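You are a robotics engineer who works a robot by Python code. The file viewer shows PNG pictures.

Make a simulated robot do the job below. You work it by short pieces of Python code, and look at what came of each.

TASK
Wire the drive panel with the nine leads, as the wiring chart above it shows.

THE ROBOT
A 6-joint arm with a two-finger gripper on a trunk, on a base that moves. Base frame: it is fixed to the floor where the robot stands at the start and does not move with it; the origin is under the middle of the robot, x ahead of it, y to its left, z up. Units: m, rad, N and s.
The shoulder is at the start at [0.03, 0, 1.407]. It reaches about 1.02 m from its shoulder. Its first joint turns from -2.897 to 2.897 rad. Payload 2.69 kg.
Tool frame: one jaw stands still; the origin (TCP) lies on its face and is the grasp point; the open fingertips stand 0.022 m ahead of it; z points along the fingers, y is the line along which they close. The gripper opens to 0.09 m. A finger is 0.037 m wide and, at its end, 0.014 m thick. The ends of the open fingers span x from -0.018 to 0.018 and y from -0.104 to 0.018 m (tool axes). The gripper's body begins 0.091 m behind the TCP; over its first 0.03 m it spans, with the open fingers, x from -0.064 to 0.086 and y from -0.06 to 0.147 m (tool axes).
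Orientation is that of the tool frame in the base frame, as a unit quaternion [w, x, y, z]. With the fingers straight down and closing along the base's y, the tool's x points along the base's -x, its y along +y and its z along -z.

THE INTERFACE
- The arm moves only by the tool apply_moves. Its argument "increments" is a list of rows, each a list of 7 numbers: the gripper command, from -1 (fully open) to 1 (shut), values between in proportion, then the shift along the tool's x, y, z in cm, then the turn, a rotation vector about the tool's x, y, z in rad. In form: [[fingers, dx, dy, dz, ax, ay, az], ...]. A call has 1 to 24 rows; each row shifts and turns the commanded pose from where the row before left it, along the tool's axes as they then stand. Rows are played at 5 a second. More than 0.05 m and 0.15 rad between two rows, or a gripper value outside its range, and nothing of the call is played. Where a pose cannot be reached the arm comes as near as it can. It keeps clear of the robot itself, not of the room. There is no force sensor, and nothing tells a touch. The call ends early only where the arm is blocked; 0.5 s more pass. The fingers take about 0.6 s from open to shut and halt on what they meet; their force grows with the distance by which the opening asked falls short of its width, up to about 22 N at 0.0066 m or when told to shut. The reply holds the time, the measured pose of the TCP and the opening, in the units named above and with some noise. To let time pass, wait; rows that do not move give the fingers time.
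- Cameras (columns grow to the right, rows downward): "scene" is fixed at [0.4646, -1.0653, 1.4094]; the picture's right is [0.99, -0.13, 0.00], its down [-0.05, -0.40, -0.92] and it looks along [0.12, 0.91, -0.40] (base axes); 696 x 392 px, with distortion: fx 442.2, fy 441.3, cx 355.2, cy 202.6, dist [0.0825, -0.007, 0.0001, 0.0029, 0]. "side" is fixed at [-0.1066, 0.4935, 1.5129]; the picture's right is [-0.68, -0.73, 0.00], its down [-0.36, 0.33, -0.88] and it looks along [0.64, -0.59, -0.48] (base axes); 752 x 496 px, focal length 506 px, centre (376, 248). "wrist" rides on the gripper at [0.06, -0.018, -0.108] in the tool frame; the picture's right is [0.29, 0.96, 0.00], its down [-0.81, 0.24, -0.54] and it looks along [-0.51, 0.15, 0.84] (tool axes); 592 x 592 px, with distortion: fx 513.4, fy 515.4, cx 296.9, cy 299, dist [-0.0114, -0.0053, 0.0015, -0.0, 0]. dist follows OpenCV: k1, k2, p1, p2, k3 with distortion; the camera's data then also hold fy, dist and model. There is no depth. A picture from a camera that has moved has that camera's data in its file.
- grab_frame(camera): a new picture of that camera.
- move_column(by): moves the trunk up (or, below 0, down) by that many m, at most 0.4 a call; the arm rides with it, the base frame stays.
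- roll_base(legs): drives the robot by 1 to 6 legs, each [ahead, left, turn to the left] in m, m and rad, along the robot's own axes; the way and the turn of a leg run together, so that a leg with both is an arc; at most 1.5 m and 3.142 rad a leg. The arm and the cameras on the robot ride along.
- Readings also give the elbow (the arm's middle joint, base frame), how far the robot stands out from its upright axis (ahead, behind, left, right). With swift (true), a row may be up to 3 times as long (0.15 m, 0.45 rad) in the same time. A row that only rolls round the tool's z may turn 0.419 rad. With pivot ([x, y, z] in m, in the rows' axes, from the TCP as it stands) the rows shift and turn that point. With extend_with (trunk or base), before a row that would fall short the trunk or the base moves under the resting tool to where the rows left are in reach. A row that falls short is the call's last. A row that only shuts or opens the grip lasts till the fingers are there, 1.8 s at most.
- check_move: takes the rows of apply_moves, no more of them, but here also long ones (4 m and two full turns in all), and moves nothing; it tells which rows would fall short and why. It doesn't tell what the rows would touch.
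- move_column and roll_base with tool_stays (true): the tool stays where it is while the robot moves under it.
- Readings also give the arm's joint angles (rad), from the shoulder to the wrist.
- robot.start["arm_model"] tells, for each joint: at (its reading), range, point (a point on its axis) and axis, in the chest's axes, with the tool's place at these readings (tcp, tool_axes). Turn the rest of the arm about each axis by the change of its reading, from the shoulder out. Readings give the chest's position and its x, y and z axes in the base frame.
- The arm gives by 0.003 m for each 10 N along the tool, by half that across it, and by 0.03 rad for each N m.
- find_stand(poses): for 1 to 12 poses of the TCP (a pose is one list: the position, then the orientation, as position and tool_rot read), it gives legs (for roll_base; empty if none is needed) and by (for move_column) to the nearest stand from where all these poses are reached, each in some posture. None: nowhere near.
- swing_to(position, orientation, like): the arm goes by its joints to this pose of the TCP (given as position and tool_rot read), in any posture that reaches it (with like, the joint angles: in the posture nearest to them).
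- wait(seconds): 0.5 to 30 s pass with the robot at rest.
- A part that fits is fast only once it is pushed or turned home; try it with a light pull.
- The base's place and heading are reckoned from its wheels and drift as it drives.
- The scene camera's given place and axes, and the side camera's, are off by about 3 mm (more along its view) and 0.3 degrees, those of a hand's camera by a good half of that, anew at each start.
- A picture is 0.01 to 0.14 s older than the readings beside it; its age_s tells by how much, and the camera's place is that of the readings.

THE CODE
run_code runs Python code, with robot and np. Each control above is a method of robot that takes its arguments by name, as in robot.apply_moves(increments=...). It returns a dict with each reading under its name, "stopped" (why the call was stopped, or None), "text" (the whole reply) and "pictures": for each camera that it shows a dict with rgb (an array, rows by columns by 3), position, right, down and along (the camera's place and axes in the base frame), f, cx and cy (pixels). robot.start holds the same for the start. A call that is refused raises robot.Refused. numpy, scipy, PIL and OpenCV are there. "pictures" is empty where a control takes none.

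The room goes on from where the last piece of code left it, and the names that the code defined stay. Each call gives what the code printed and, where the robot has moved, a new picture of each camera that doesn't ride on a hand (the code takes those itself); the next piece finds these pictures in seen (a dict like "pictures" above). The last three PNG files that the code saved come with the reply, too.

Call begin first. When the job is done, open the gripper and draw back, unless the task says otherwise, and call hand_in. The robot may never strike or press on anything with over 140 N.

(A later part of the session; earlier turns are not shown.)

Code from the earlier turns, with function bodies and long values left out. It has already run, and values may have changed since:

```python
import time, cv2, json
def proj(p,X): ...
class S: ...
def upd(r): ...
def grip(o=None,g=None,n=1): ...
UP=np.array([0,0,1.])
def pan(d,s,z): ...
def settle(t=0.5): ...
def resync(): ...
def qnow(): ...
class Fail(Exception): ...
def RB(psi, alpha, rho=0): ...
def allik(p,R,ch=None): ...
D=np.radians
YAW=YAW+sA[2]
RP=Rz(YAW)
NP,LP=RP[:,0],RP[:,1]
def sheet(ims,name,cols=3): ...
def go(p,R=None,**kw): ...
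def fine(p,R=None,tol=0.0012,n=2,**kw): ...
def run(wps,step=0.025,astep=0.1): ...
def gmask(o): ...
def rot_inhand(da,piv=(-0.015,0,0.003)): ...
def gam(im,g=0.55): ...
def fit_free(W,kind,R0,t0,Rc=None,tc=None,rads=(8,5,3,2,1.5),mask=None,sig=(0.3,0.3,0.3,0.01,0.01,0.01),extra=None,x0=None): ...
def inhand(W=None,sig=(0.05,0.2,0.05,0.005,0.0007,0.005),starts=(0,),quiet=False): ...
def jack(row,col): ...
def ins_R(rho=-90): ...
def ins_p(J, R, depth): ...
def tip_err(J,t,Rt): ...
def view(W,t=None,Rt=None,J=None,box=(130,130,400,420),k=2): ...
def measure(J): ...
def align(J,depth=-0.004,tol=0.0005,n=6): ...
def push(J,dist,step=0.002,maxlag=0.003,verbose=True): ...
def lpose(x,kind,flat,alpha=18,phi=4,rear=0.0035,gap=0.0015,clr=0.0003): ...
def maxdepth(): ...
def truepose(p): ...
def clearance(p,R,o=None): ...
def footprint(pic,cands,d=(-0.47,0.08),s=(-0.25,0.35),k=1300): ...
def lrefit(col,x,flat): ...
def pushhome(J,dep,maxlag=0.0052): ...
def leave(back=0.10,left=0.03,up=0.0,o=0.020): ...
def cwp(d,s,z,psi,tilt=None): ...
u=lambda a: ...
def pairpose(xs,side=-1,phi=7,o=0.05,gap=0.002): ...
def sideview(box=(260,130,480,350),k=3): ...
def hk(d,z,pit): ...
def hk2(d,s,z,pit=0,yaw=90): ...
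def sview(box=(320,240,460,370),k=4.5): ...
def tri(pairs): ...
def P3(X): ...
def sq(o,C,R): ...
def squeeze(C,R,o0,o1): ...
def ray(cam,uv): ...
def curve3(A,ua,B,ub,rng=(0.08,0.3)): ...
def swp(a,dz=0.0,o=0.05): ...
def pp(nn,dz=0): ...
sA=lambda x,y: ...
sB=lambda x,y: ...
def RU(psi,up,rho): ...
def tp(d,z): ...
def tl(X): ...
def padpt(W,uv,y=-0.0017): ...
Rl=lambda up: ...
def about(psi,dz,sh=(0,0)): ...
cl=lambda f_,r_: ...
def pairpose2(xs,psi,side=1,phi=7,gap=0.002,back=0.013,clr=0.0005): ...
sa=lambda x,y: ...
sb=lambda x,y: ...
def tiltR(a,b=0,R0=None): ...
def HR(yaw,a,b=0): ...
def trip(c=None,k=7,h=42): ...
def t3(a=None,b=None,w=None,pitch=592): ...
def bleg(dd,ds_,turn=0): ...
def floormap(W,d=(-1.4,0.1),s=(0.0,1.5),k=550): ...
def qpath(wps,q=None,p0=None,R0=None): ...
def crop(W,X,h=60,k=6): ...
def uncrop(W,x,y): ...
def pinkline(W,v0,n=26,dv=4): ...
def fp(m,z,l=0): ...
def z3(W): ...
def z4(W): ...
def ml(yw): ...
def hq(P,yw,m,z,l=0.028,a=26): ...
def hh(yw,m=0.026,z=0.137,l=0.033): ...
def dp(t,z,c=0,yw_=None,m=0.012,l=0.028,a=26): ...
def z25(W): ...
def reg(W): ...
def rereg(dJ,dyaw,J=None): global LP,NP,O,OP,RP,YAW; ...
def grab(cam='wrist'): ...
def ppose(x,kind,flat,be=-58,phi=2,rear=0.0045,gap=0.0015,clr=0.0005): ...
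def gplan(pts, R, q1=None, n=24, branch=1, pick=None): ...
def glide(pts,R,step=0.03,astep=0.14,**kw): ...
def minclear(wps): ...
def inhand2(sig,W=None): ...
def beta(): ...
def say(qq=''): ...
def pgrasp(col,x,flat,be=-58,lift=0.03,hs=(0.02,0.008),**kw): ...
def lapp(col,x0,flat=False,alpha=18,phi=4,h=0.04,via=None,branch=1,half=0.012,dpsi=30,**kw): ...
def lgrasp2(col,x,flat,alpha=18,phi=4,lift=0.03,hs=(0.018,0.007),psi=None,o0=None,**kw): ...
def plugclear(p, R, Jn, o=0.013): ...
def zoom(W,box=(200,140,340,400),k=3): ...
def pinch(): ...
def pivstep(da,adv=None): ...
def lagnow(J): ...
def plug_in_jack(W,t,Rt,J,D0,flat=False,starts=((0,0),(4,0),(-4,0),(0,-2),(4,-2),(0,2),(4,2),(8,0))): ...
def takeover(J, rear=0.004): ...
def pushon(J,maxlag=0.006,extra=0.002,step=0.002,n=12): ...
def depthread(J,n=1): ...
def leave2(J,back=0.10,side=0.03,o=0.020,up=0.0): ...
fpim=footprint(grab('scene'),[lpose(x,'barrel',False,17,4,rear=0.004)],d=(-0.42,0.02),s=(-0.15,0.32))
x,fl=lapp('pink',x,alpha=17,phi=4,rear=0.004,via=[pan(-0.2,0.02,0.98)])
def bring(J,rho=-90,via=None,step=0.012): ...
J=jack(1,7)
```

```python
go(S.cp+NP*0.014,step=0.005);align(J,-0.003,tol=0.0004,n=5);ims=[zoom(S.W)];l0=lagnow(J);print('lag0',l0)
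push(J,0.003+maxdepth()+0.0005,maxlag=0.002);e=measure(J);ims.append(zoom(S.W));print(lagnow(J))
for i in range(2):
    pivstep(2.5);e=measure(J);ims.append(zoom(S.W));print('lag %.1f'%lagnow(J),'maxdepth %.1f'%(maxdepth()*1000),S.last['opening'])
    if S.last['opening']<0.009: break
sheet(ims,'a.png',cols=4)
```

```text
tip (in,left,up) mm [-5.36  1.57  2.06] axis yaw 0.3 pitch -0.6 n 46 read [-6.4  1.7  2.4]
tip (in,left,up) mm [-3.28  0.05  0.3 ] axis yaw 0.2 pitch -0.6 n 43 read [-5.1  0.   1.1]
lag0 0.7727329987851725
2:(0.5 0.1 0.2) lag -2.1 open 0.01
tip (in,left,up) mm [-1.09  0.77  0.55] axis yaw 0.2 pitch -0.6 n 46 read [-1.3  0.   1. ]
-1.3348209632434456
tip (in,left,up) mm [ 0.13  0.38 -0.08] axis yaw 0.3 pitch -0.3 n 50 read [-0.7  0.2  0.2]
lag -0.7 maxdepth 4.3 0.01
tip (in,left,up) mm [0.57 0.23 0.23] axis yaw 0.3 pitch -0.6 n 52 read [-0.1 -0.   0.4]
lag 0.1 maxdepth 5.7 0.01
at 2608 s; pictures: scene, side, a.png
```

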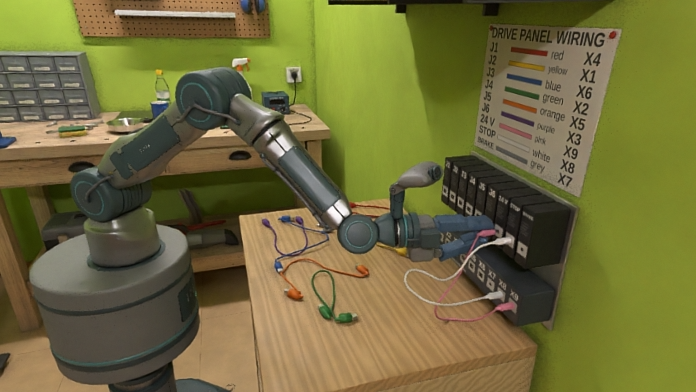

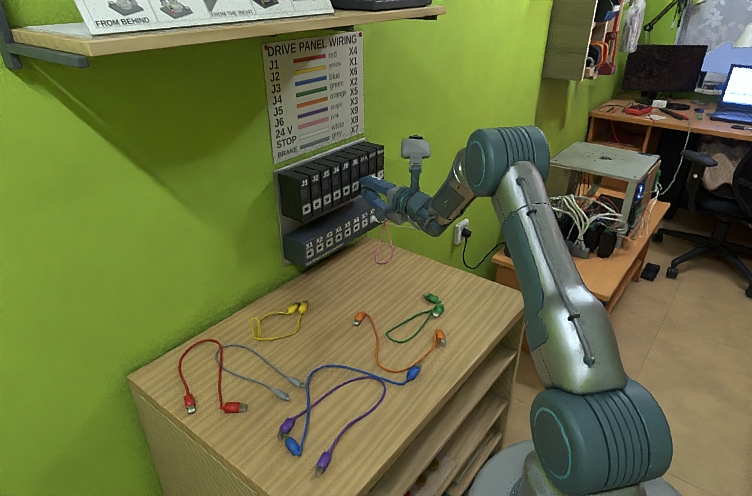

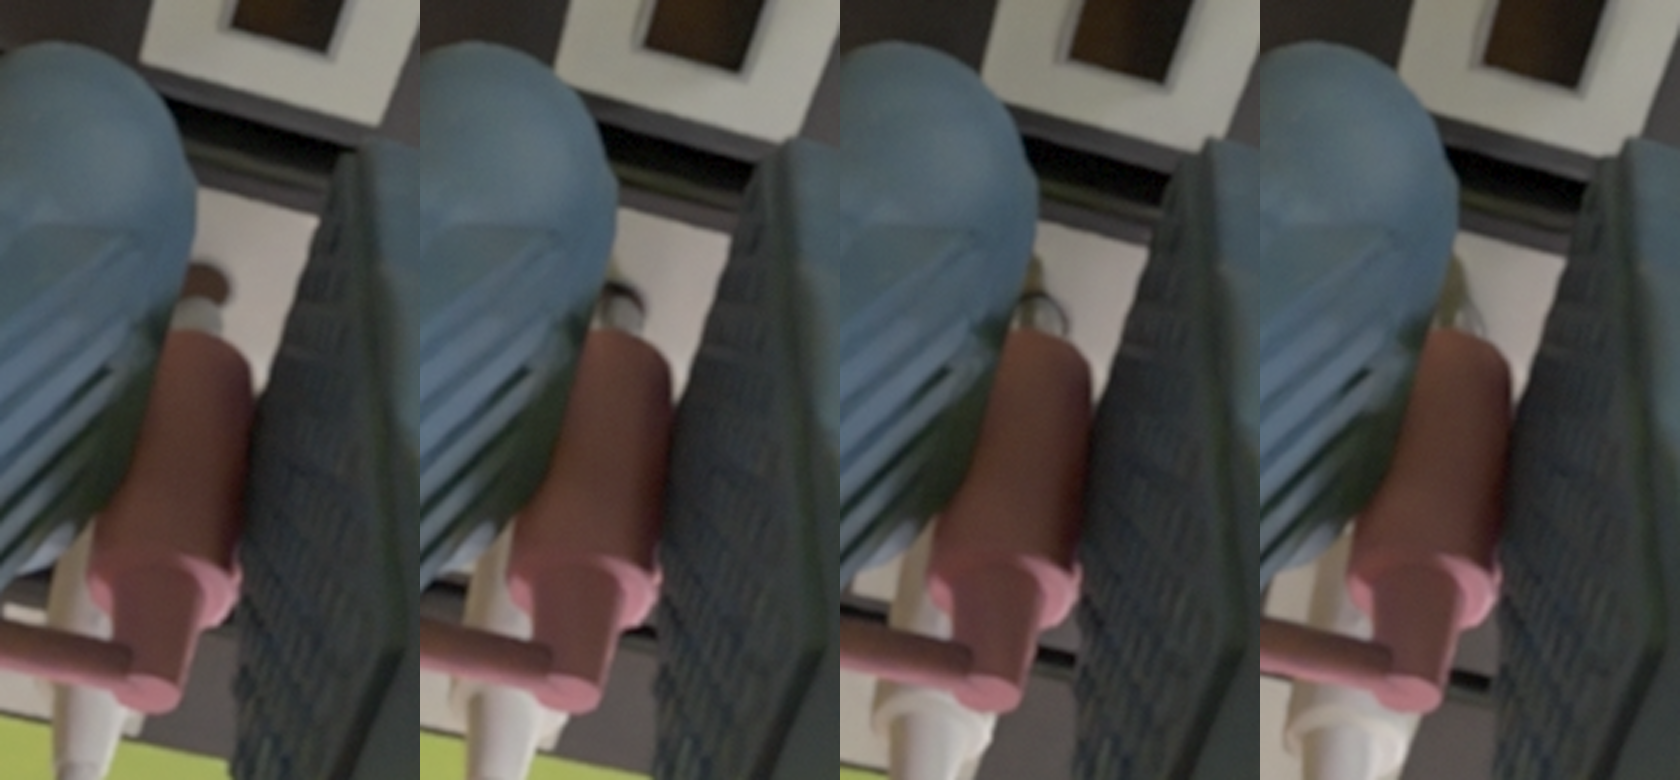

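```python
rot_inhand(5,pinch());go(S.cp-NP*0.004,step=0.002);settle();im=inhand(sig=(0.05,0.05,0.03,0.001,0.0005,0.0007))
def pushv(J,target,maxlag=0.003,step=0.0015,n=12):
    # push along the jack's axis, depth measured by the wrist camera
    e=measure(J);c0=S.cp.copy();d0=e[0];log=[];lag=0
    for i in range(1,n):
        go(c0+NP*step*i,step=0.002);settle();W=grab();t,Rt,info=truepose(W);e=tip_err(J,t,Rt);S.W,S.t,S.Rt=W,t,Rt;lag=d0+step*i-e[0]
        log.append('%.1f(%.1f %.1f) lag %.1f'%(*(e*1000),lag*1000))
        if lag>maxlag or e[0]>target or S.last['opening']<0.008: break
    print(' | '.join(log),'open',S.last['opening']);S.lag=lag
    return e
align(J,-0.002,tol=0.0004,n=5);ims=[zoom(S.W)]
S.pen=0.008;e=pushv(J,0.0045,maxlag=0.0022);ims.append(zoom(S.W));ims.append(view(S.W,S.t,S.Rt,J,box=(200,140,340,400),k=3));print('jaw tip to face',clearance(S.t,S.Rt))
sheet(ims+[im],'a.png',cols=4)
```

```text
in hand (35, 0.88) [-11.1  -6.1  23.3] alpha 16.8 side -2.2 roll 4.9 open 0.01
tip (in,left,up) mm [-3.49  2.95 -0.65] axis yaw 5.8 pitch -1.0 n 50 read [-4.5  2.2  0.3]
tip (in,left,up) mm [-1.98  0.49 -0.54] axis yaw 5.8 pitch -1.1 n 49 read [-2.6 -0.2  0.1]
tip (in,left,up) mm [-1.98  0.5  -0.53] axis yaw 5.8 pitch -1.1 n 49 read [-2.5 -0.2  0.1]
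tip (in,left,up) mm [-1.98  0.5  -0.54] axis yaw 5.8 pitch -1.1 n 49 read [-2.5 -0.2  0.1]
tip (in,left,up) mm [-2.05 -0.47  0.65] axis yaw 5.8 pitch -1.0 n 46 read [-2.8  0.   0.7]
tip (in,left,up) mm [-2.04 -0.46  0.6 ] axis yaw 5.8 pitch -1.0 n 46 read [-2.8  0.   0.6]
-0.4(0.2 -0.3) lag -0.1 | 1.4(0.8 1.0) lag -0.5 open 0.0
jaw tip to face (np.float64(0.004329911039229069), 'upper')
at 2617 s; pictures: scene, side, a.png
```

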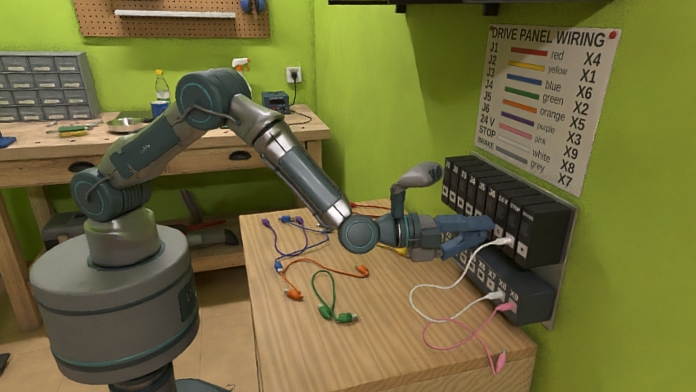

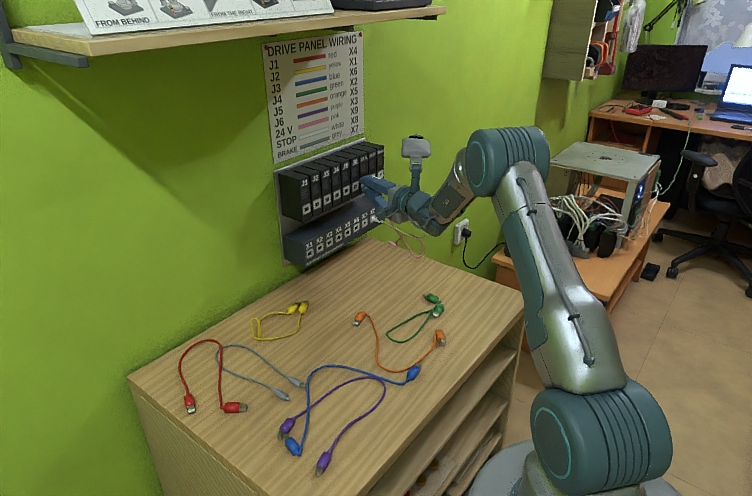

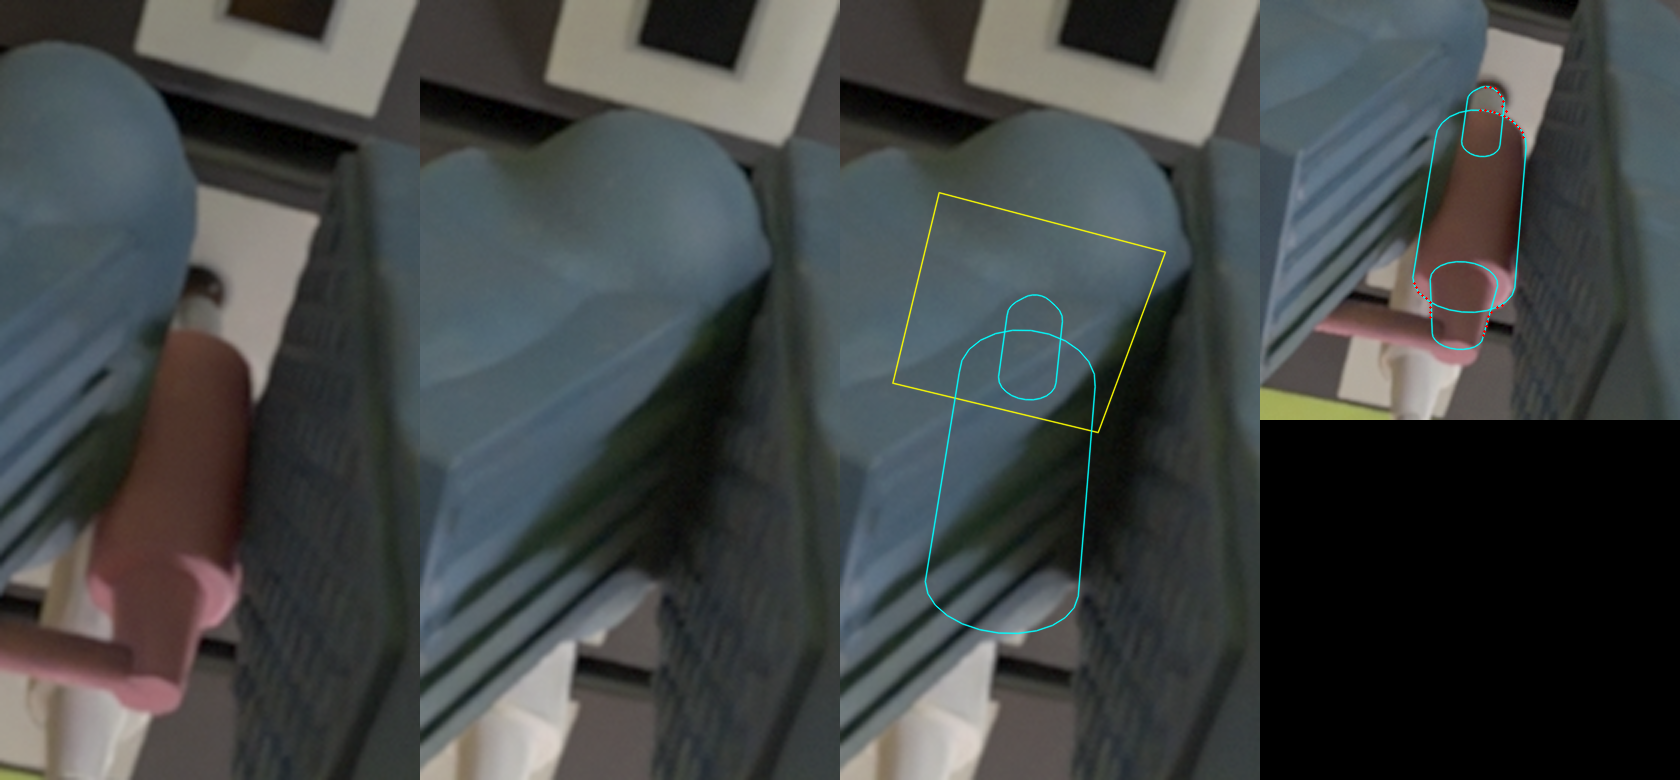

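```python
S.pen=0.004
grip(0.03);run([(S.cp-NP*0.02+LP*0.01,S.cR),(S.cp-NP*0.06+LP*0.06+UP*0.02,S.cR),(S.cp-NP*0.10+LP*0.14+UP*0.03,S.cR)],step=0.015);robot.wait(seconds=2);settle()
sc=grab('scene');sd=grab('side')
sheet([cv2.resize(sc['rgb'][220:392,380:560],None,fx=5,fy=5,interpolation=cv2.INTER_CUBIC),cv2.resize(sd['rgb'][150:300,330:480],None,fx=5.7,fy=5.7,interpolation=cv2.INTER_CUBIC)],'a.png')
```

```text
at 2627 s; pictures: scene, side, a.png
```

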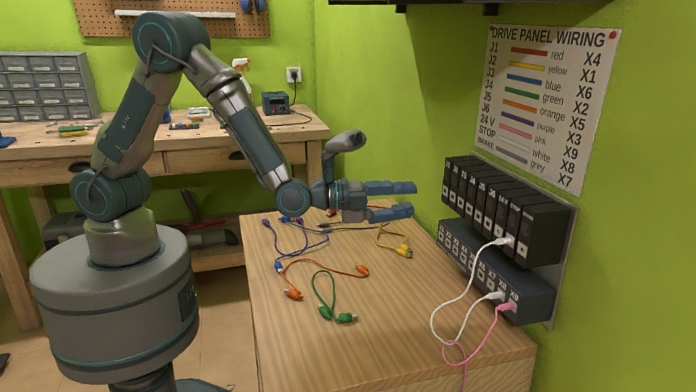

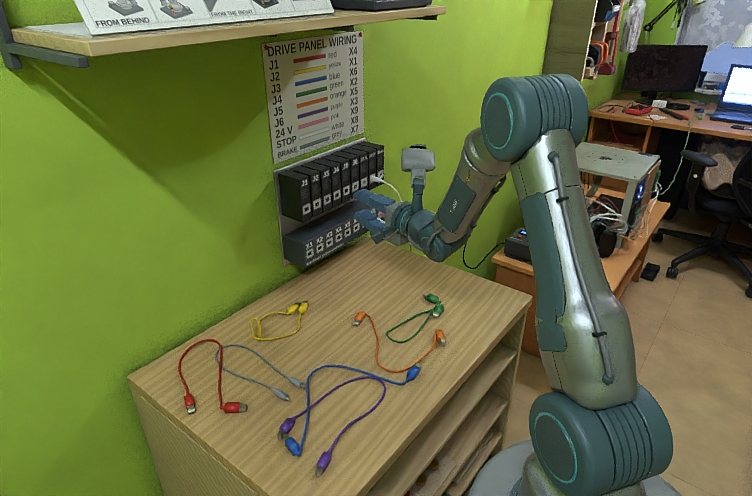

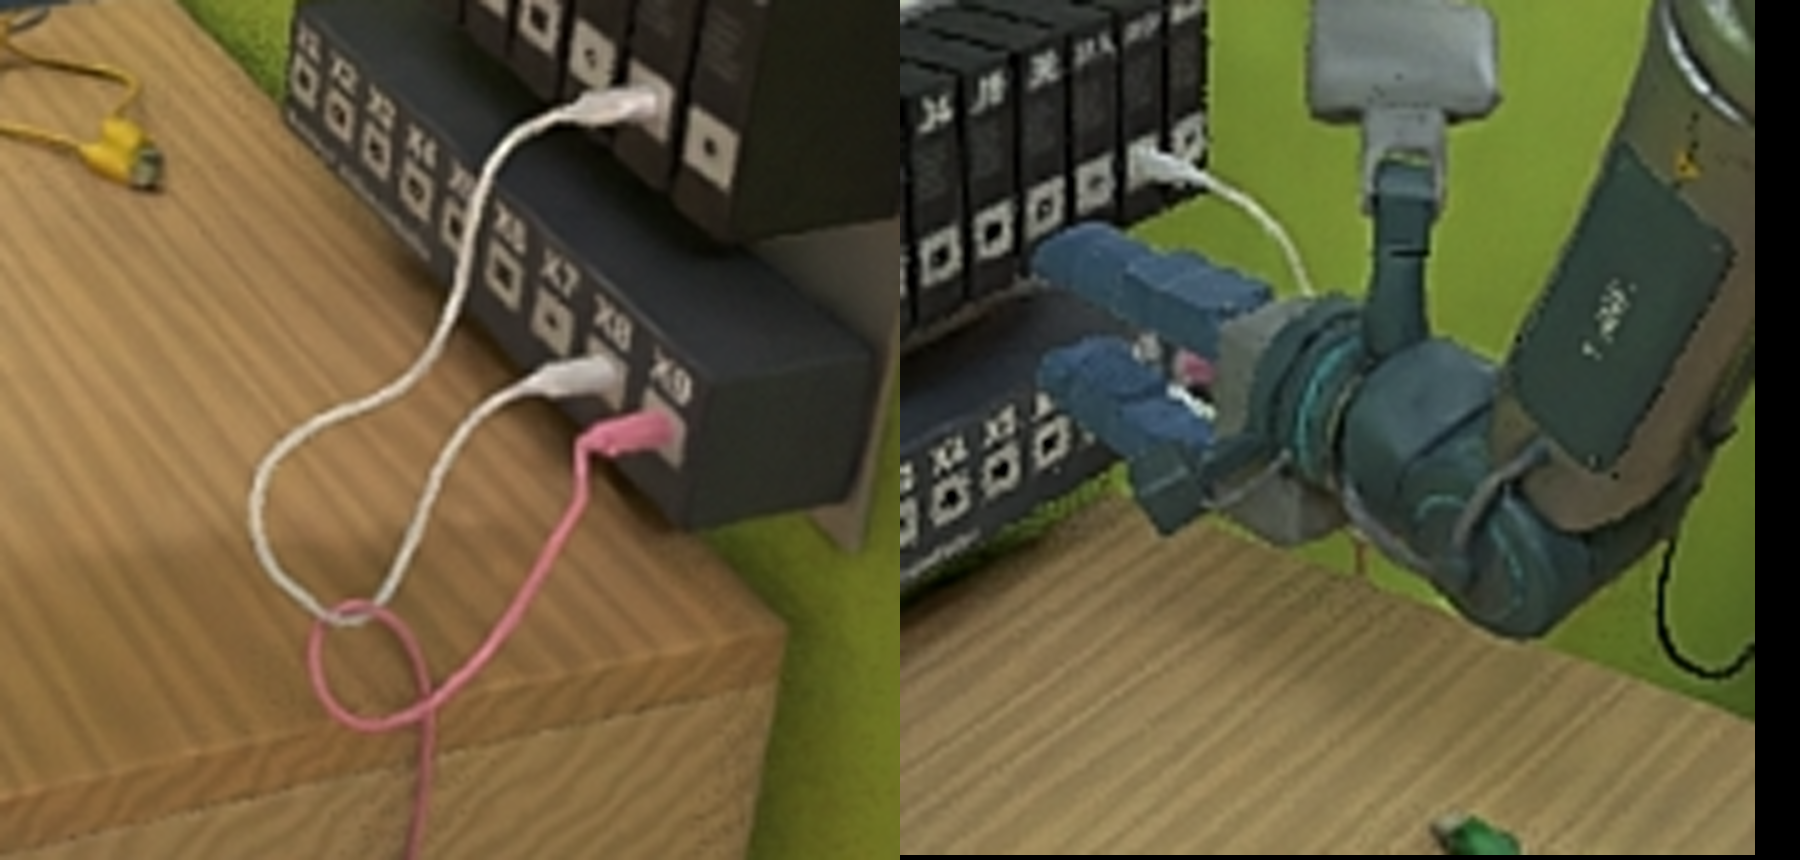

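```python
R=RB(D(YAW*57.3-5),D(5),0)
wps=[(pan(-0.24,0.10,1.0),RB(YAW,D(5),D(-45))),(pan(-0.26,0.17,0.92),RB(D(3),D(0),0))]
qpath(wps);print(minclear(wps));grip(0.08);run(wps,step=0.03);settle();W=grab();sc=grab('scene');sd=grab('side')
sheet([W['rgb'],cv2.resize(sd['rgb'][150:300,330:480],None,fx=4,fy=4,interpolation=cv2.INTER_CUBIC)],'a.png')
```

```text
True [-0.24  0.1   1.  ] [ 0.72  0.52  0.    2.18  2.24  1.23 -0.45] elbow [-0.6  -0.07  1.34] wrist [-0.48  0.09  1.01]
True [-0.26  0.17  0.92] [0.83 0.79 0.   2.05 2.23 1.38 0.24] elbow [-0.58  0.01  1.26] wrist [-0.5   0.14  0.92]
(np.float64(0.048), 'table')
at 2633 s; pictures: scene, side, a.png
```

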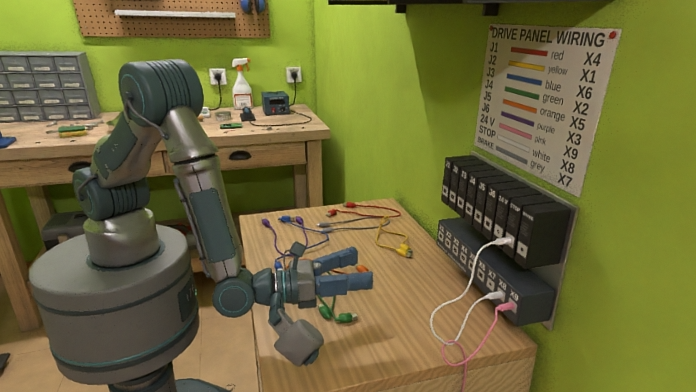

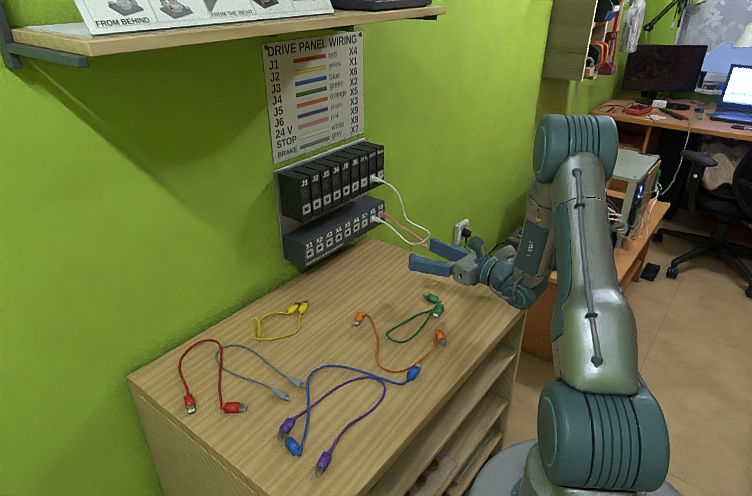

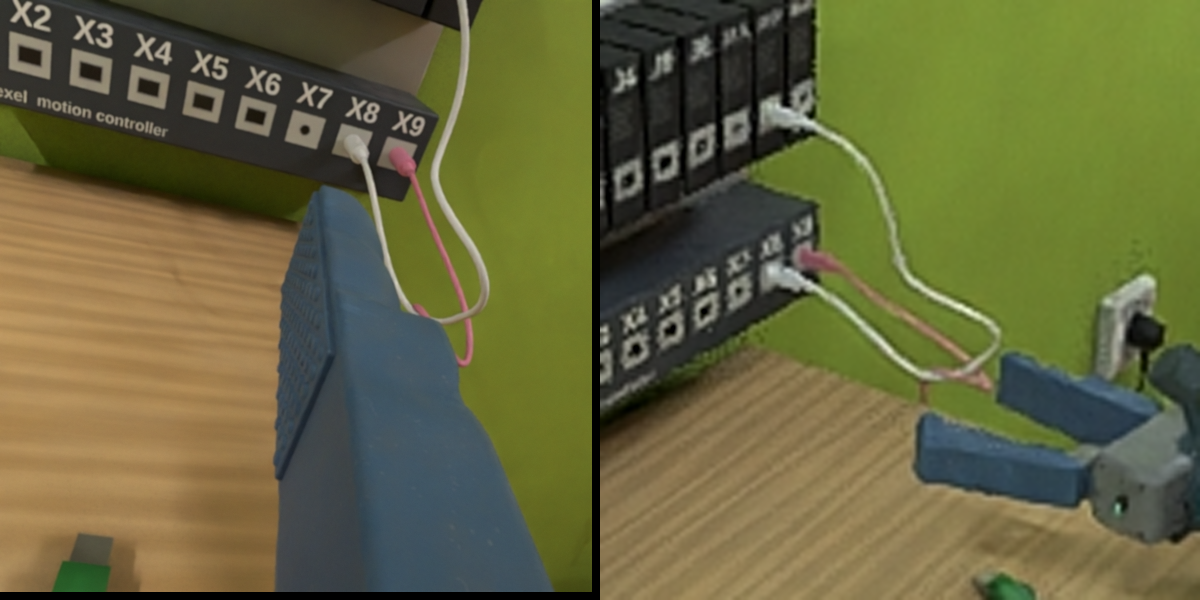

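```python
go(pan(-0.29,0.33,0.90),RB(D(8),D(3),0),step=0.03);settle();A=grab()
go(pan(-0.29,0.42,0.86),RB(D(15),D(12),0),step=0.03);settle();B=grab();sc=grab('scene');sd=grab('side');print(qnow().round(2))
sheet([cv2.resize(A['rgb'],None,fx=1.5,fy=1.5),cv2.resize(B['rgb'],None,fx=1.5,fy=1.5)],'a.png')
```

```text
[1.08 1.23 0.   0.98 1.53 1.26 0.96]
at 2637 s; pictures: scene, side, a.png
```

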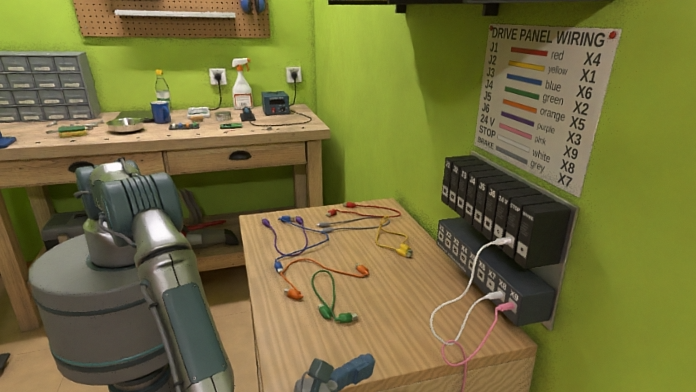

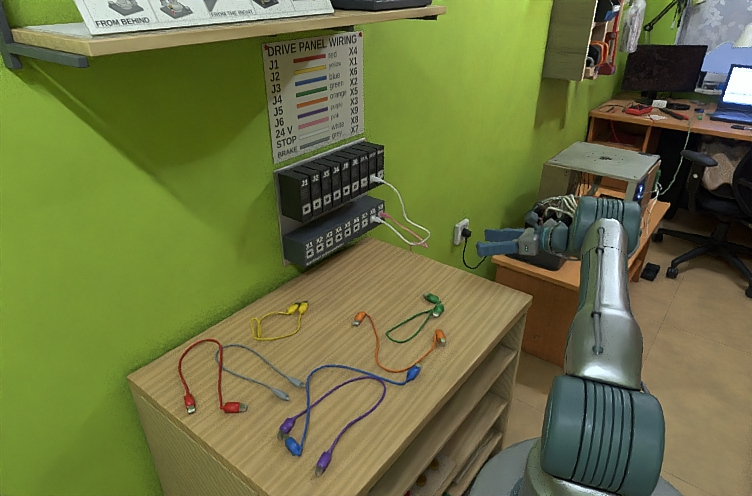

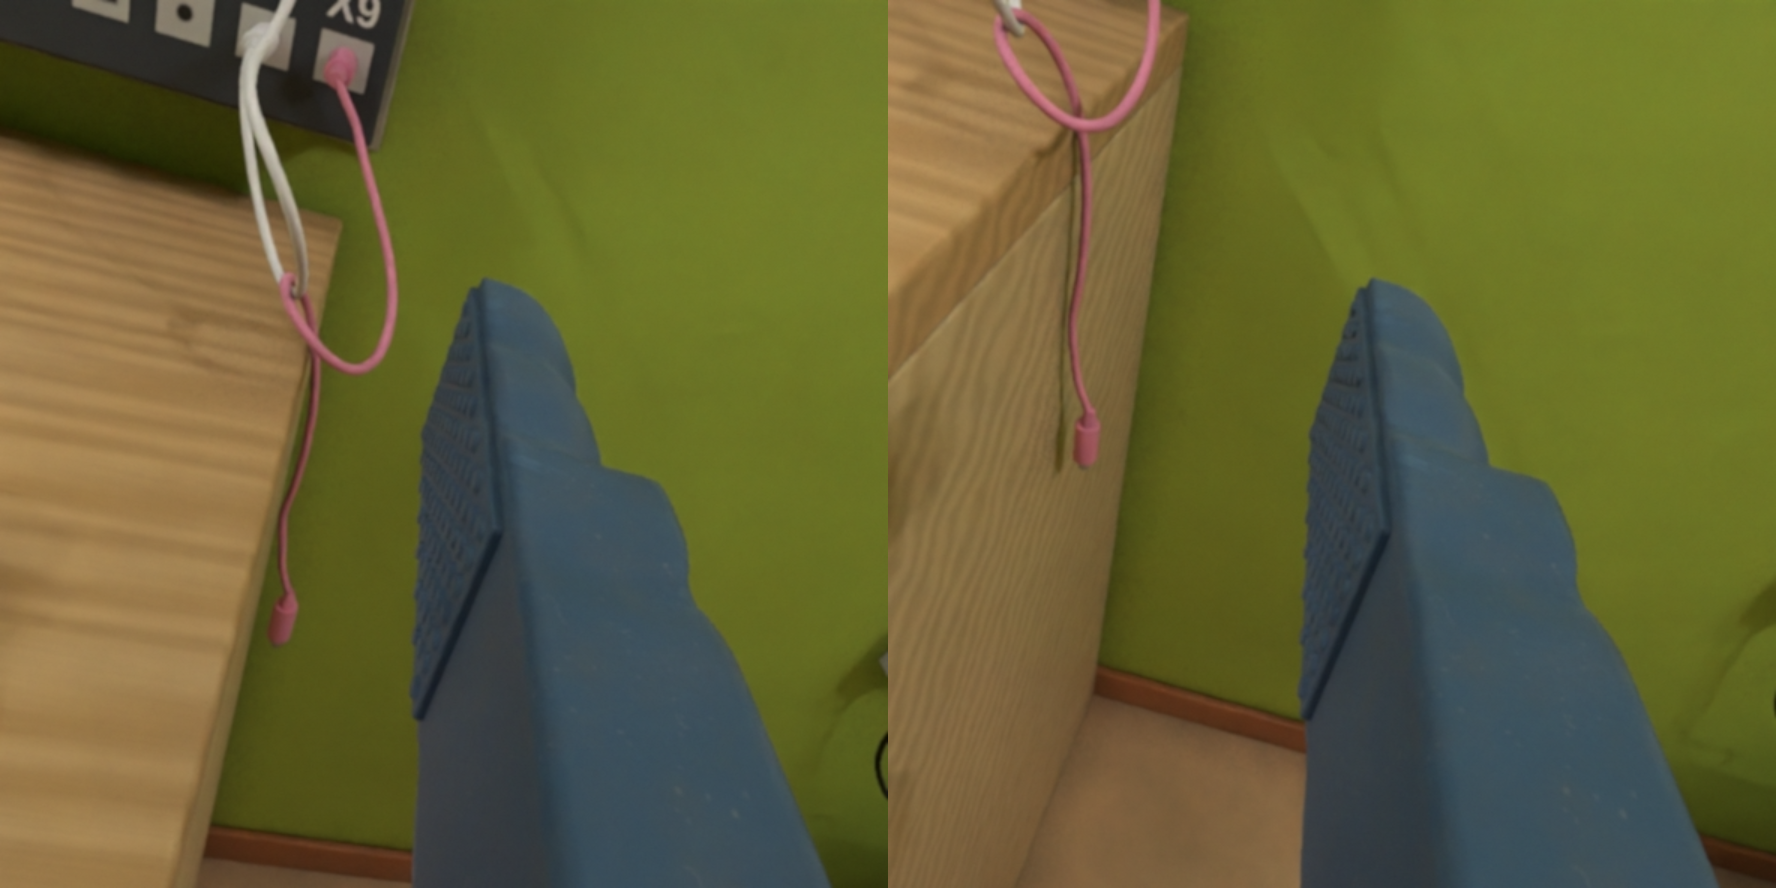

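```python
ua=np.array([(342,90),(362,150),(385,235),(392,310),(380,355),(355,370),(318,348),(293,315),(288,280),(305,300),(316,380),(305,460),(284,530),(288,592)])/1.5
us=np.array([(588,440),(580,500),(548,560),(505,640),(450,695),(385,725),(330,705),(312,660),(330,615),(365,602),(405,635),(428,700),(425,780),(412,860)])/5+[380,220]
PK=curve3(A,ua[:10],sc,us,(0.12,0.45))
print('plug',P3(tri([(A,(285/1.5,608/1.5)),(B,((1087-888)/1.5,425/1.5))])),P3(tri([(A,(279/1.5,645/1.5)),(B,((1085-888)/1.5,468/1.5))])))
print('hook',P3(tri([(A,(290/1.5,277/1.5)),(B,((1012-888)/1.5,12/1.5))])))
```

```text
[228.  60.] [-0.035   0.2924  0.8901] 0.2
[241.3333 100.    ] [-0.0504  0.3064  0.8725] 0.2
[256.6667 156.6667] [-0.079   0.3236  0.8496] 0.3
[261.3333 206.6667] [-0.1198  0.3315  0.8367] 0.1
[253.3333 236.6667] [-0.1165  0.332   0.8144] 0.1
[236.6667 246.6667] [-0.1107  0.3241  0.8014] 0.2
[212. 232.] [-0.0996  0.3071  0.8011] 0.1
[195.3333 210.    ] [-0.1404  0.2962  0.8349] 0.1
[192.     186.6667] [-0.1245  0.2911  0.8401] 0.1
[203.3333 200.    ] [-0.1409  0.2993  0.8421] 0.1
plug [-0.1068  0.3204  0.6472] [-0.1083  0.3221  0.6174]
hook [-0.1277  0.2918  0.8428]
at 2637 s; pictures: none, as the robot has not moved
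```

```python
run([(pan(-0.32,0.36,1.03),RB(D(15),D(12),0)),(pan(-0.28,0.12,1.05),RB(D(25),D(5),0))],step=0.04);settle();W0=grab();r0=reg(W0)
go(pan(-0.30,-0.08,1.05),RB(D(32),D(5),0),step=0.04);settle()
r=robot.roll_base(legs=[bleg(0,0.33)]);upd(r);print(r['stopped'],r['robot x, y, heading']);resync();settle();print(P3(S.cp),qnow().round(2))
W=grab();r1=reg(W);sheet([W0['rgb'],W['rgb']],'a.png')
```

```text
n 323 rms 0.19 panel shift (d,left,up) mm [-0.1 -0.2  0.7] rot mrad [ 1.8 -1.  -1.3]
None [0.0515, -0.3215, -0.003]
[-0.2993  0.249   1.052 ] [0.67 0.25 0.   2.42 1.84 1.34 0.46]
n 350 rms 0.17 panel shift (d,left,up) mm [-1.3 -1.8  0.9] rot mrad [ 0.3 -0.  -0.5]
at 2646 s; pictures: scene, side, a.png
```

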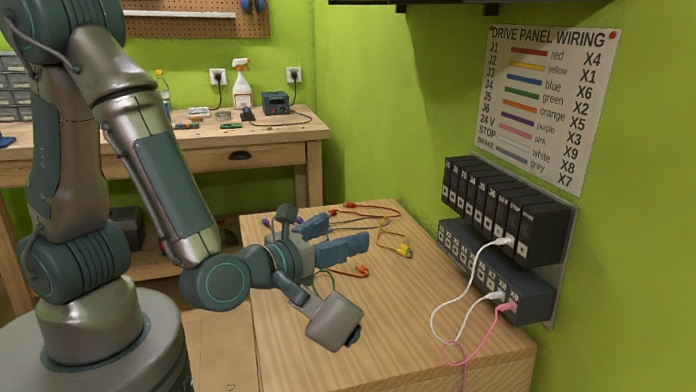

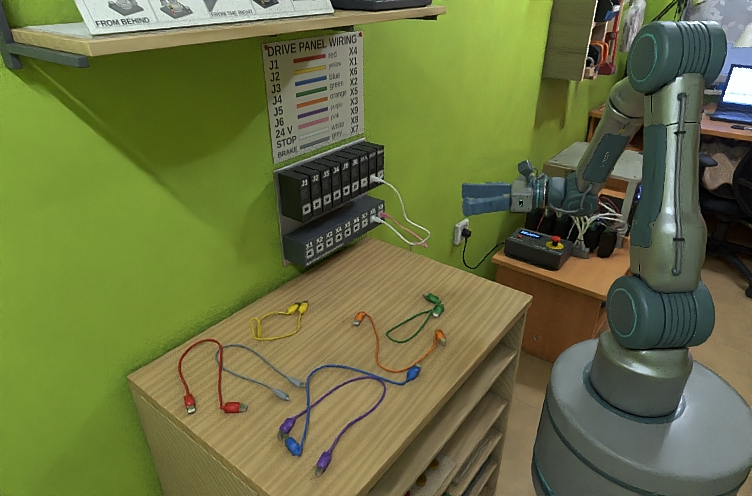

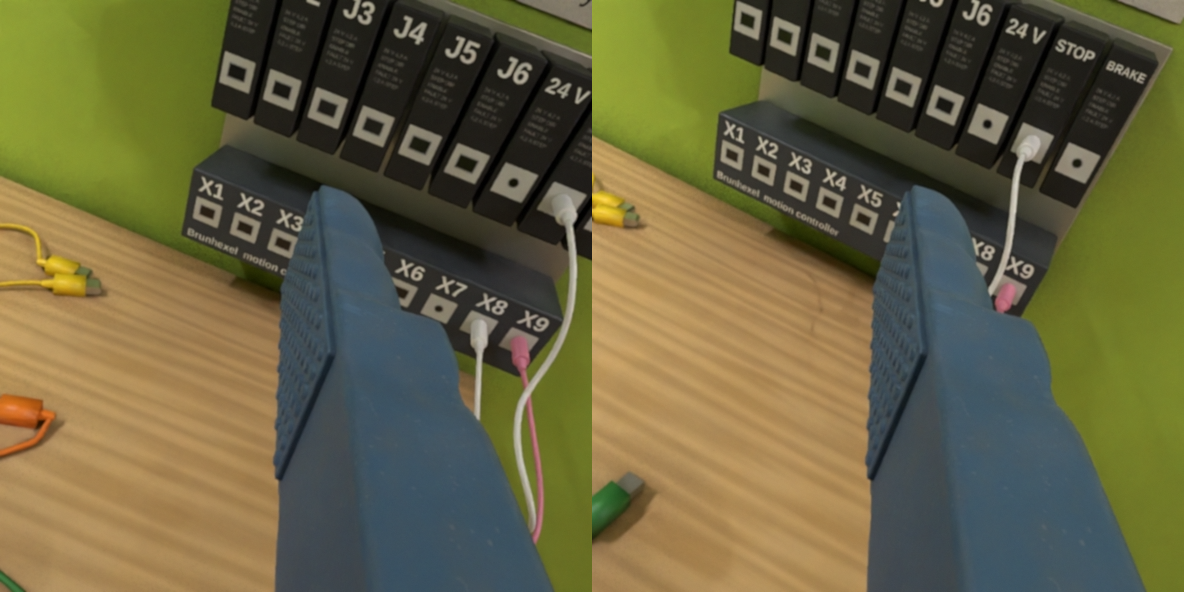

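```python
rereg(r1[0]-r0[0],0.0)
QH=np.array([-UP,NP,-LP]).T
def RH(al,ph): return QH@RB(0,D(al),-D(ph))
PF=pan(-0.108,0.322,0.628)     # front face centre of the hanging plug
def hpose(PF,al,ph,xp,gap=0.0015,rear=0.004,a=-UP):
    R=RH(al,ph);return PF-a*(0.0248-rear)-R@[xp,-0.0065-gap,0.003],R
for al in(14,18,22):
    for ph in(5,10,15):
        for xp in(-0.006,-0.009):
            p,R=hpose(PF,al,ph,xp);print(al,ph,xp,'%.1f'%(clearance(p,R,0.02)[0]*1000),end=' | ')
    print()
p,R=hpose(PF,18,10,-0.008);print([q.round(2) for q in allik(p,R)])
pa=p-LP*0.06+UP*0.02
ok,wps,q=gplan([pan(-0.28,0.46,1.0),pan(-0.2,0.46,0.85),pan(-0.12,0.45,0.70)],R);print(ok,q.round(2),minclear(wps));qpath([(pa,R)],q=q,p0=wps[-1][0],R0=R)
```

```text
14 5 -0.006 1.4 | 14 5 -0.009 2.2 | 14 10 -0.006 1.0 | 14 10 -0.009 3.9 | 14 15 -0.006 -1.8 | 14 15 -0.009 1.0 | 
18 5 -0.006 3.0 | 18 5 -0.009 5.8 | 18 10 -0.006 1.1 | 18 10 -0.009 3.9 | 18 15 -0.006 -1.8 | 18 15 -0.009 1.0 | 
22 5 -0.006 2.1 | 22 5 -0.009 4.8 | 22 10 -0.006 1.1 | 22 10 -0.009 3.9 | 22 15 -0.006 -1.7 | 22 15 -0.009 1.0 | 
[array([ 0.29,  1.32,  0.  ,  0.9 , -2.86, -1.13,  0.78]), array([ 0.29,  1.32,  0.  ,  0.9 ,  0.28,  1.13, -2.36])]
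True [ 0.43  1.56  0.    0.24  0.22  1.57 -2.38] (np.float64(0.084), 'wall')
True [-0.114  0.392  0.669] [ 0.37  1.39  0.    0.68  0.25  1.29 -2.38] elbow [-0.4   0.28  1.04] wrist [-0.1   0.46  0.9 ]
at 2646 s; pictures: none, as the robot has not moved
```

```python
grip(0.035);p,R=hpose(PF,16,8,-0.009);pa=p-LP*0.05+UP*0.015
ok,wps,q=gplan([pan(-0.28,0.43,1.0),pan(-0.23,0.42,0.82),pan(-0.18,0.40,0.70)],R);print(ok,q.round(2),minclear(wps))
run(wps+[(pa,R)],step=0.03,astep=0.12);settle();A=grab();go(pa+LP*0.02-NP*0.008,step=0.01);settle();B=grab();print(qnow().round(2))
sheet([A['rgb'],B['rgb']],'a.png');print(proj(A,PF),proj(B,PF))
```

```text
True [ 0.42  1.14  0.    1.14  0.24  1.07 -2.44] (np.float64(0.071), 'table')
[ 0.33  1.26  0.    0.96  0.25  1.1  -2.35]
[218.419  301.0338] [214.945  259.3271]
at 2660 s; pictures: scene, side, a.png
```

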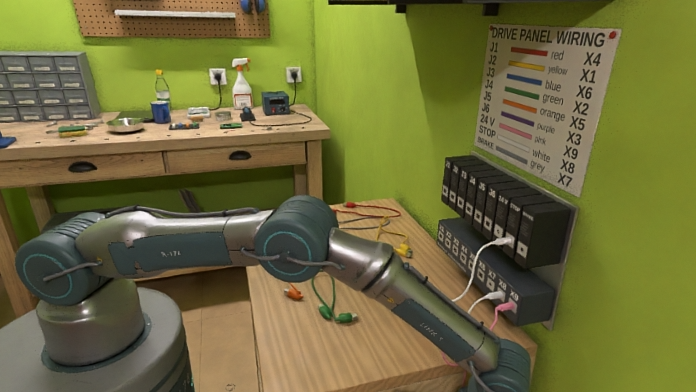

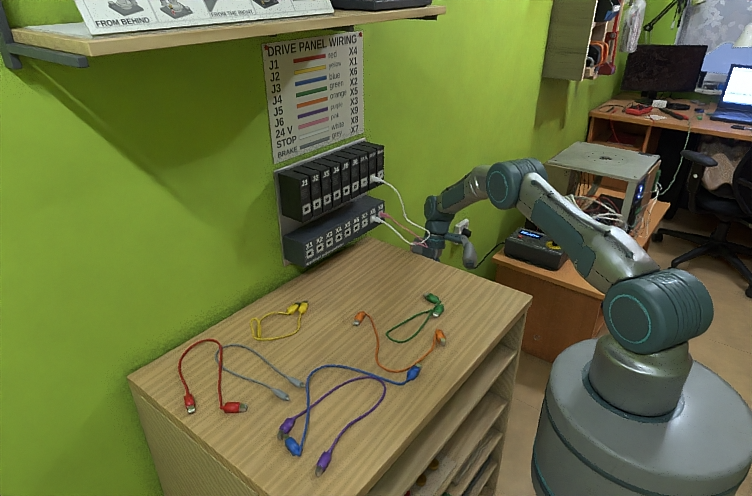

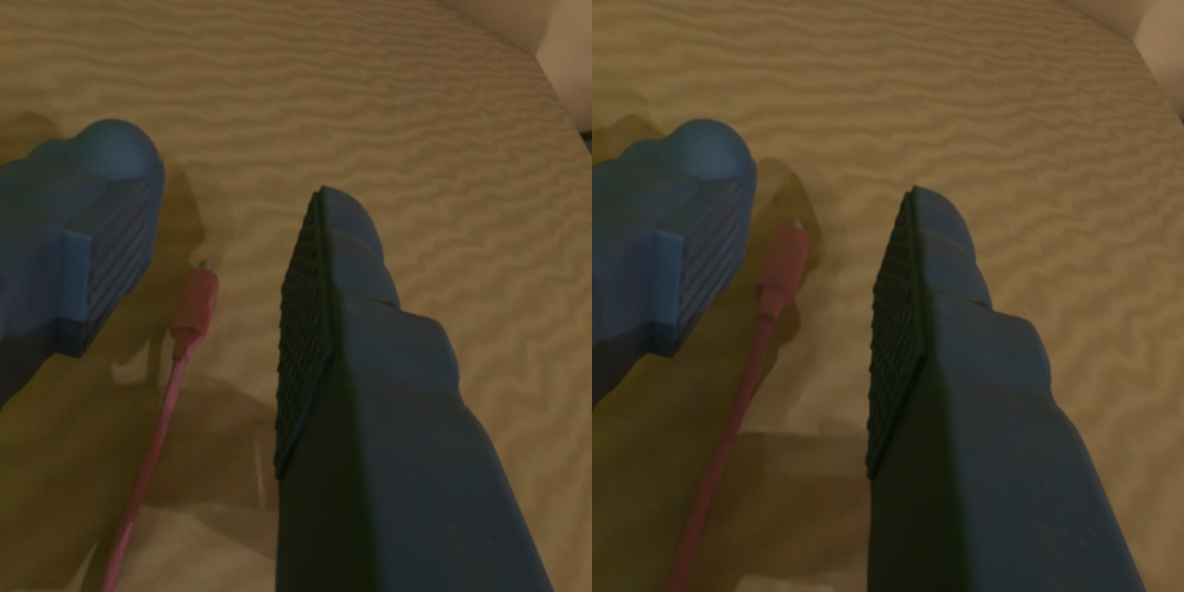

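```python
P1=tri([(A,(205,279)),(B,(795-592,238))]);P2=tri([(A,(188,331)),(B,(776-592,291))]);print(P3(P1),P3(P2),np.linalg.norm(P1-P2))
def hfit(W,Rp,tp,sig=(1e-3,0.1,0.1,0.004,0.004,0.004),starts=((0,0,0),(2,0,0),(-2,0,0),(0,2,0),(0,-2,0),(0,0,3),(0,0,-3),(0,4,0),(0,-4,0),(4,0,0),(-4,0,0))):
    res=[]
    for d in starts:
        res.append(fit_free(W,S.kind,Rp,tp+Rp@np.array(d)/1000,mask=gmask(W['opening']),sig=sig,rads=(7,4,2.5,1.5)))
        if res[-1][2][1]>0.8: break
    Rp,tp,qq,im=max(res,key=lambda r:r[2][0]*r[2][1]);print('free',qq,P3(tp).round(4),'axis',(Rp[:,0]@RP).round(3));return Rp,tp,im
RA,tA,imA=hfit(A,QH,P1);RB_,tB,imB=hfit(B,RA,tA);sheet([gam(imA,0.6),gam(imB,0.6)],'a.png')
```

```text
[-0.1023  0.3165  0.6149] [-0.1017  0.3135  0.6383] 0.023605655923816103
free (65, 0.71) [-0.1009  0.3175  0.6171] axis [-0.003 -0.01  -1.   ]
free (82, 0.87) [-0.1012  0.3187  0.6187] axis [-0.001  0.025 -1.   ]
at 2660 s; pictures: a.png
```

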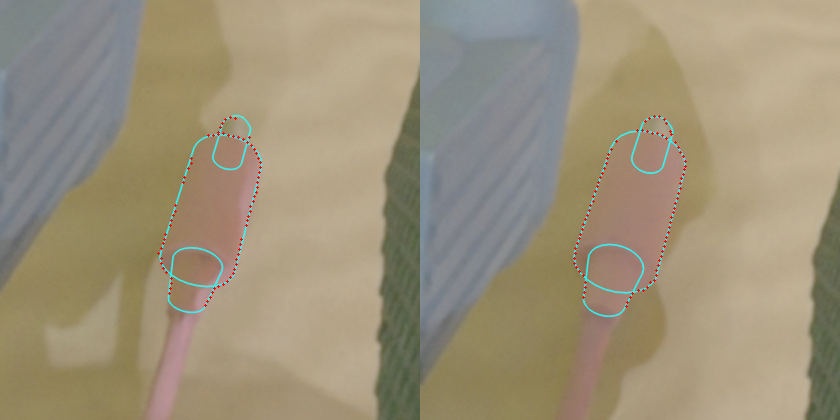

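```python
Rp,tp=RB_,tB;grip(0.026);ims=[]
for h in(0.016,0.006,0.0):
    p,R=hpose(tp,16,8,-0.0105,gap=0.002);print('clear %.1f'%(clearance(p,R,0.026)[0]*1000),fine(p-LP*h,R,n=1,step=0.006).round(1));robot.wait(seconds=0.7);settle();W=grab()
    Rp,tp2,im=hfit(W,Rp,tp);ims.append(gam(im,0.6));print(' moved',((tp2-tp)@RP*1000).round(1),'in tool',(W['R'].T@(tp2-W['tcp'])*1000).round(1));tp=tp2
sheet(ims+[gam(W['rgb'],0.6)],'a.png',cols=2)
```

```text
clear 2.5 [ 1.1  1.  -0.6]
free (91, 0.8) [-0.1009  0.3175  0.6176] axis [-0.002  0.003 -1.   ]
 moved [ 0.4  1.3 -1.1] in tool [-20.7 -10.4  27.6]
clear 1.2 [ 0.8 -0.1  0.4]
free (90, 0.77) [-0.1007  0.3184  0.6179] axis [-0.006  0.013 -1.   ]
 moved [ 0.2 -0.9  0.3] in tool [-9.7 -8.5 23.9]
clear 2.1 [0.1 0.2 0.4]
free (95, 0.81) [-0.1012  0.3156  0.6175] axis [ 0.     0.009 -1.   ]
 moved [-0.5  2.8 -0.4] in tool [-6.5 -8.6 24.2]
at 2673 s; pictures: scene, side, a.png
```

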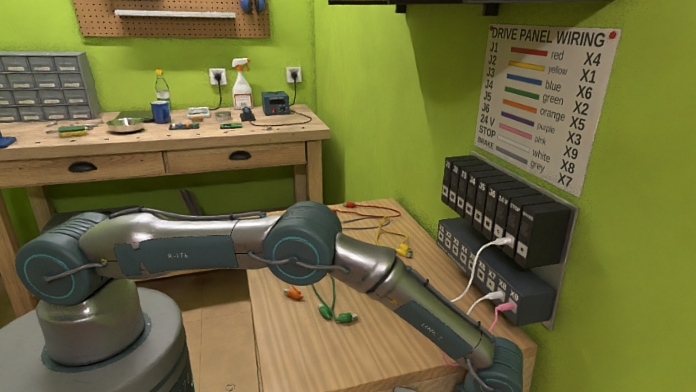

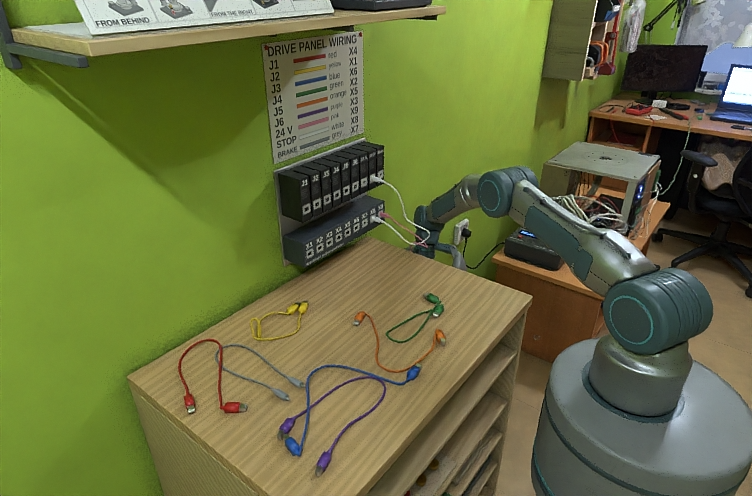

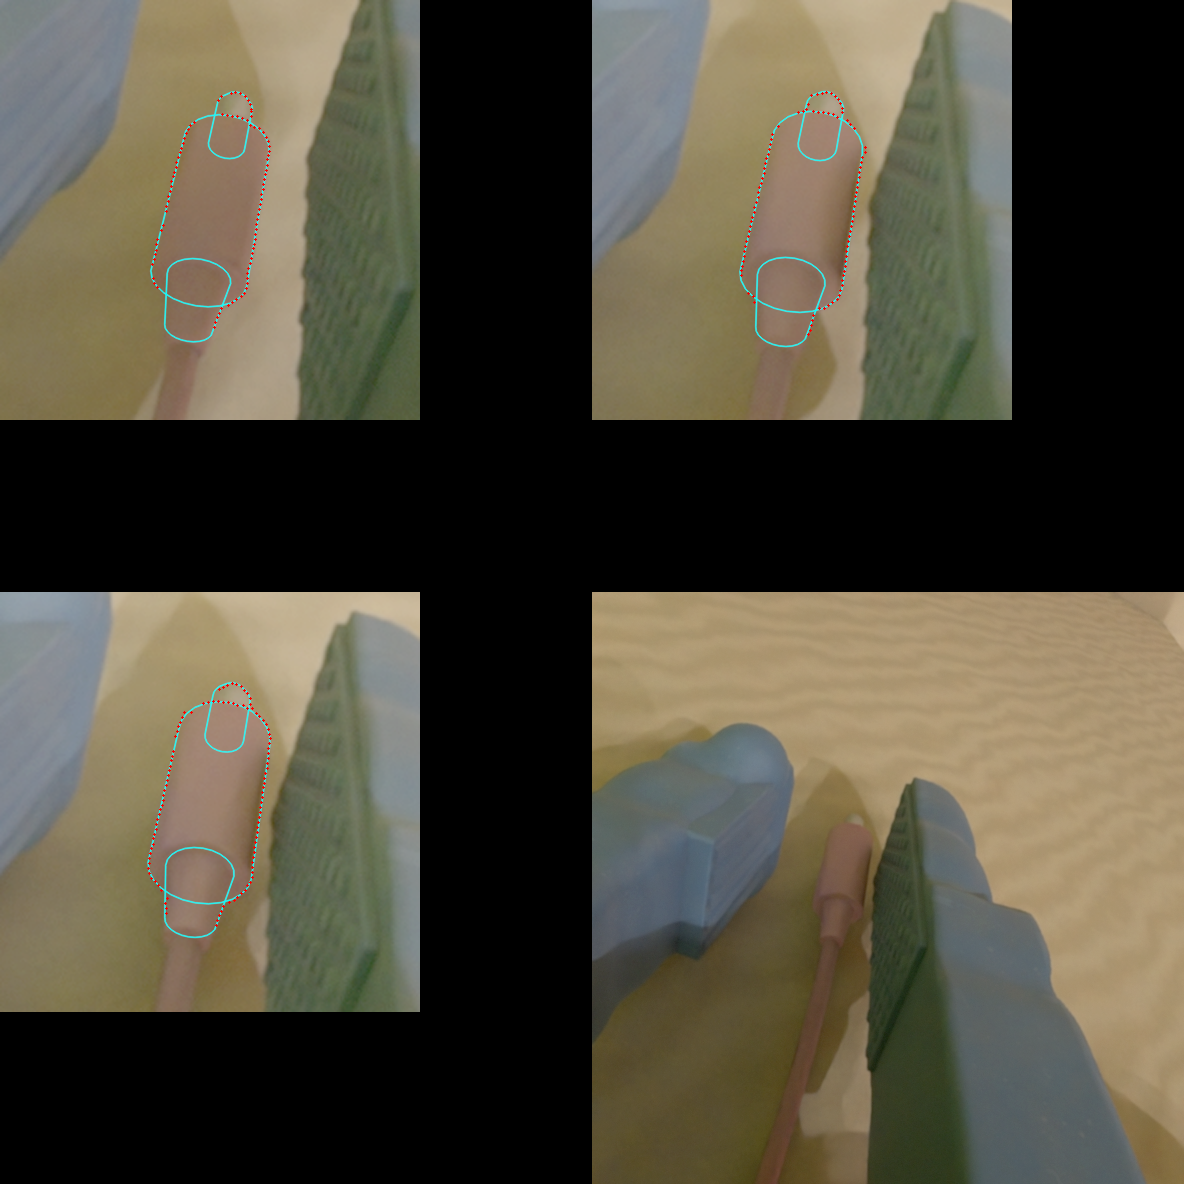

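```python
go(S.cp-UP*0.0012+LP*0.001-S.cR[:,1]*0.001,step=0.003);settle();W=grab();Rp,tp,im0=hfit(W,Rp,tp)
S.Rh=W['R'].T@Rp;S.th=W['R'].T@(tp-W['tcp']);S.th[1]=-0.0063;print(S.th*1000,beta())
print(grip(g=1,n=2));go(S.cp-LP*0.03+UP*0.02,step=0.01);settle();im=inhand(sig=(0.05,0.08,0.05,0.002,0.0007,0.0015));print(pinch()*1000,maxdepth())
sheet([gam(im0,0.6),gam(im,0.6),gam(S.W['rgb'],0.6)],'a.png')
```

```text
free (68, 0.69) [-0.1013  0.316   0.6178] axis [-0.001  0.004 -1.   ]
[-6.279  -6.3    22.7266] 16.02231957507045
0.0109
in hand (39, 1.0) [-7.  -5.7 23.3] alpha 14.3 side -0.3 roll 8.2 open 0.0109
[-12.1461  -5.6419   3.    ] 0.005049914056235201
at 2677 s; pictures: scene, side, a.png
```

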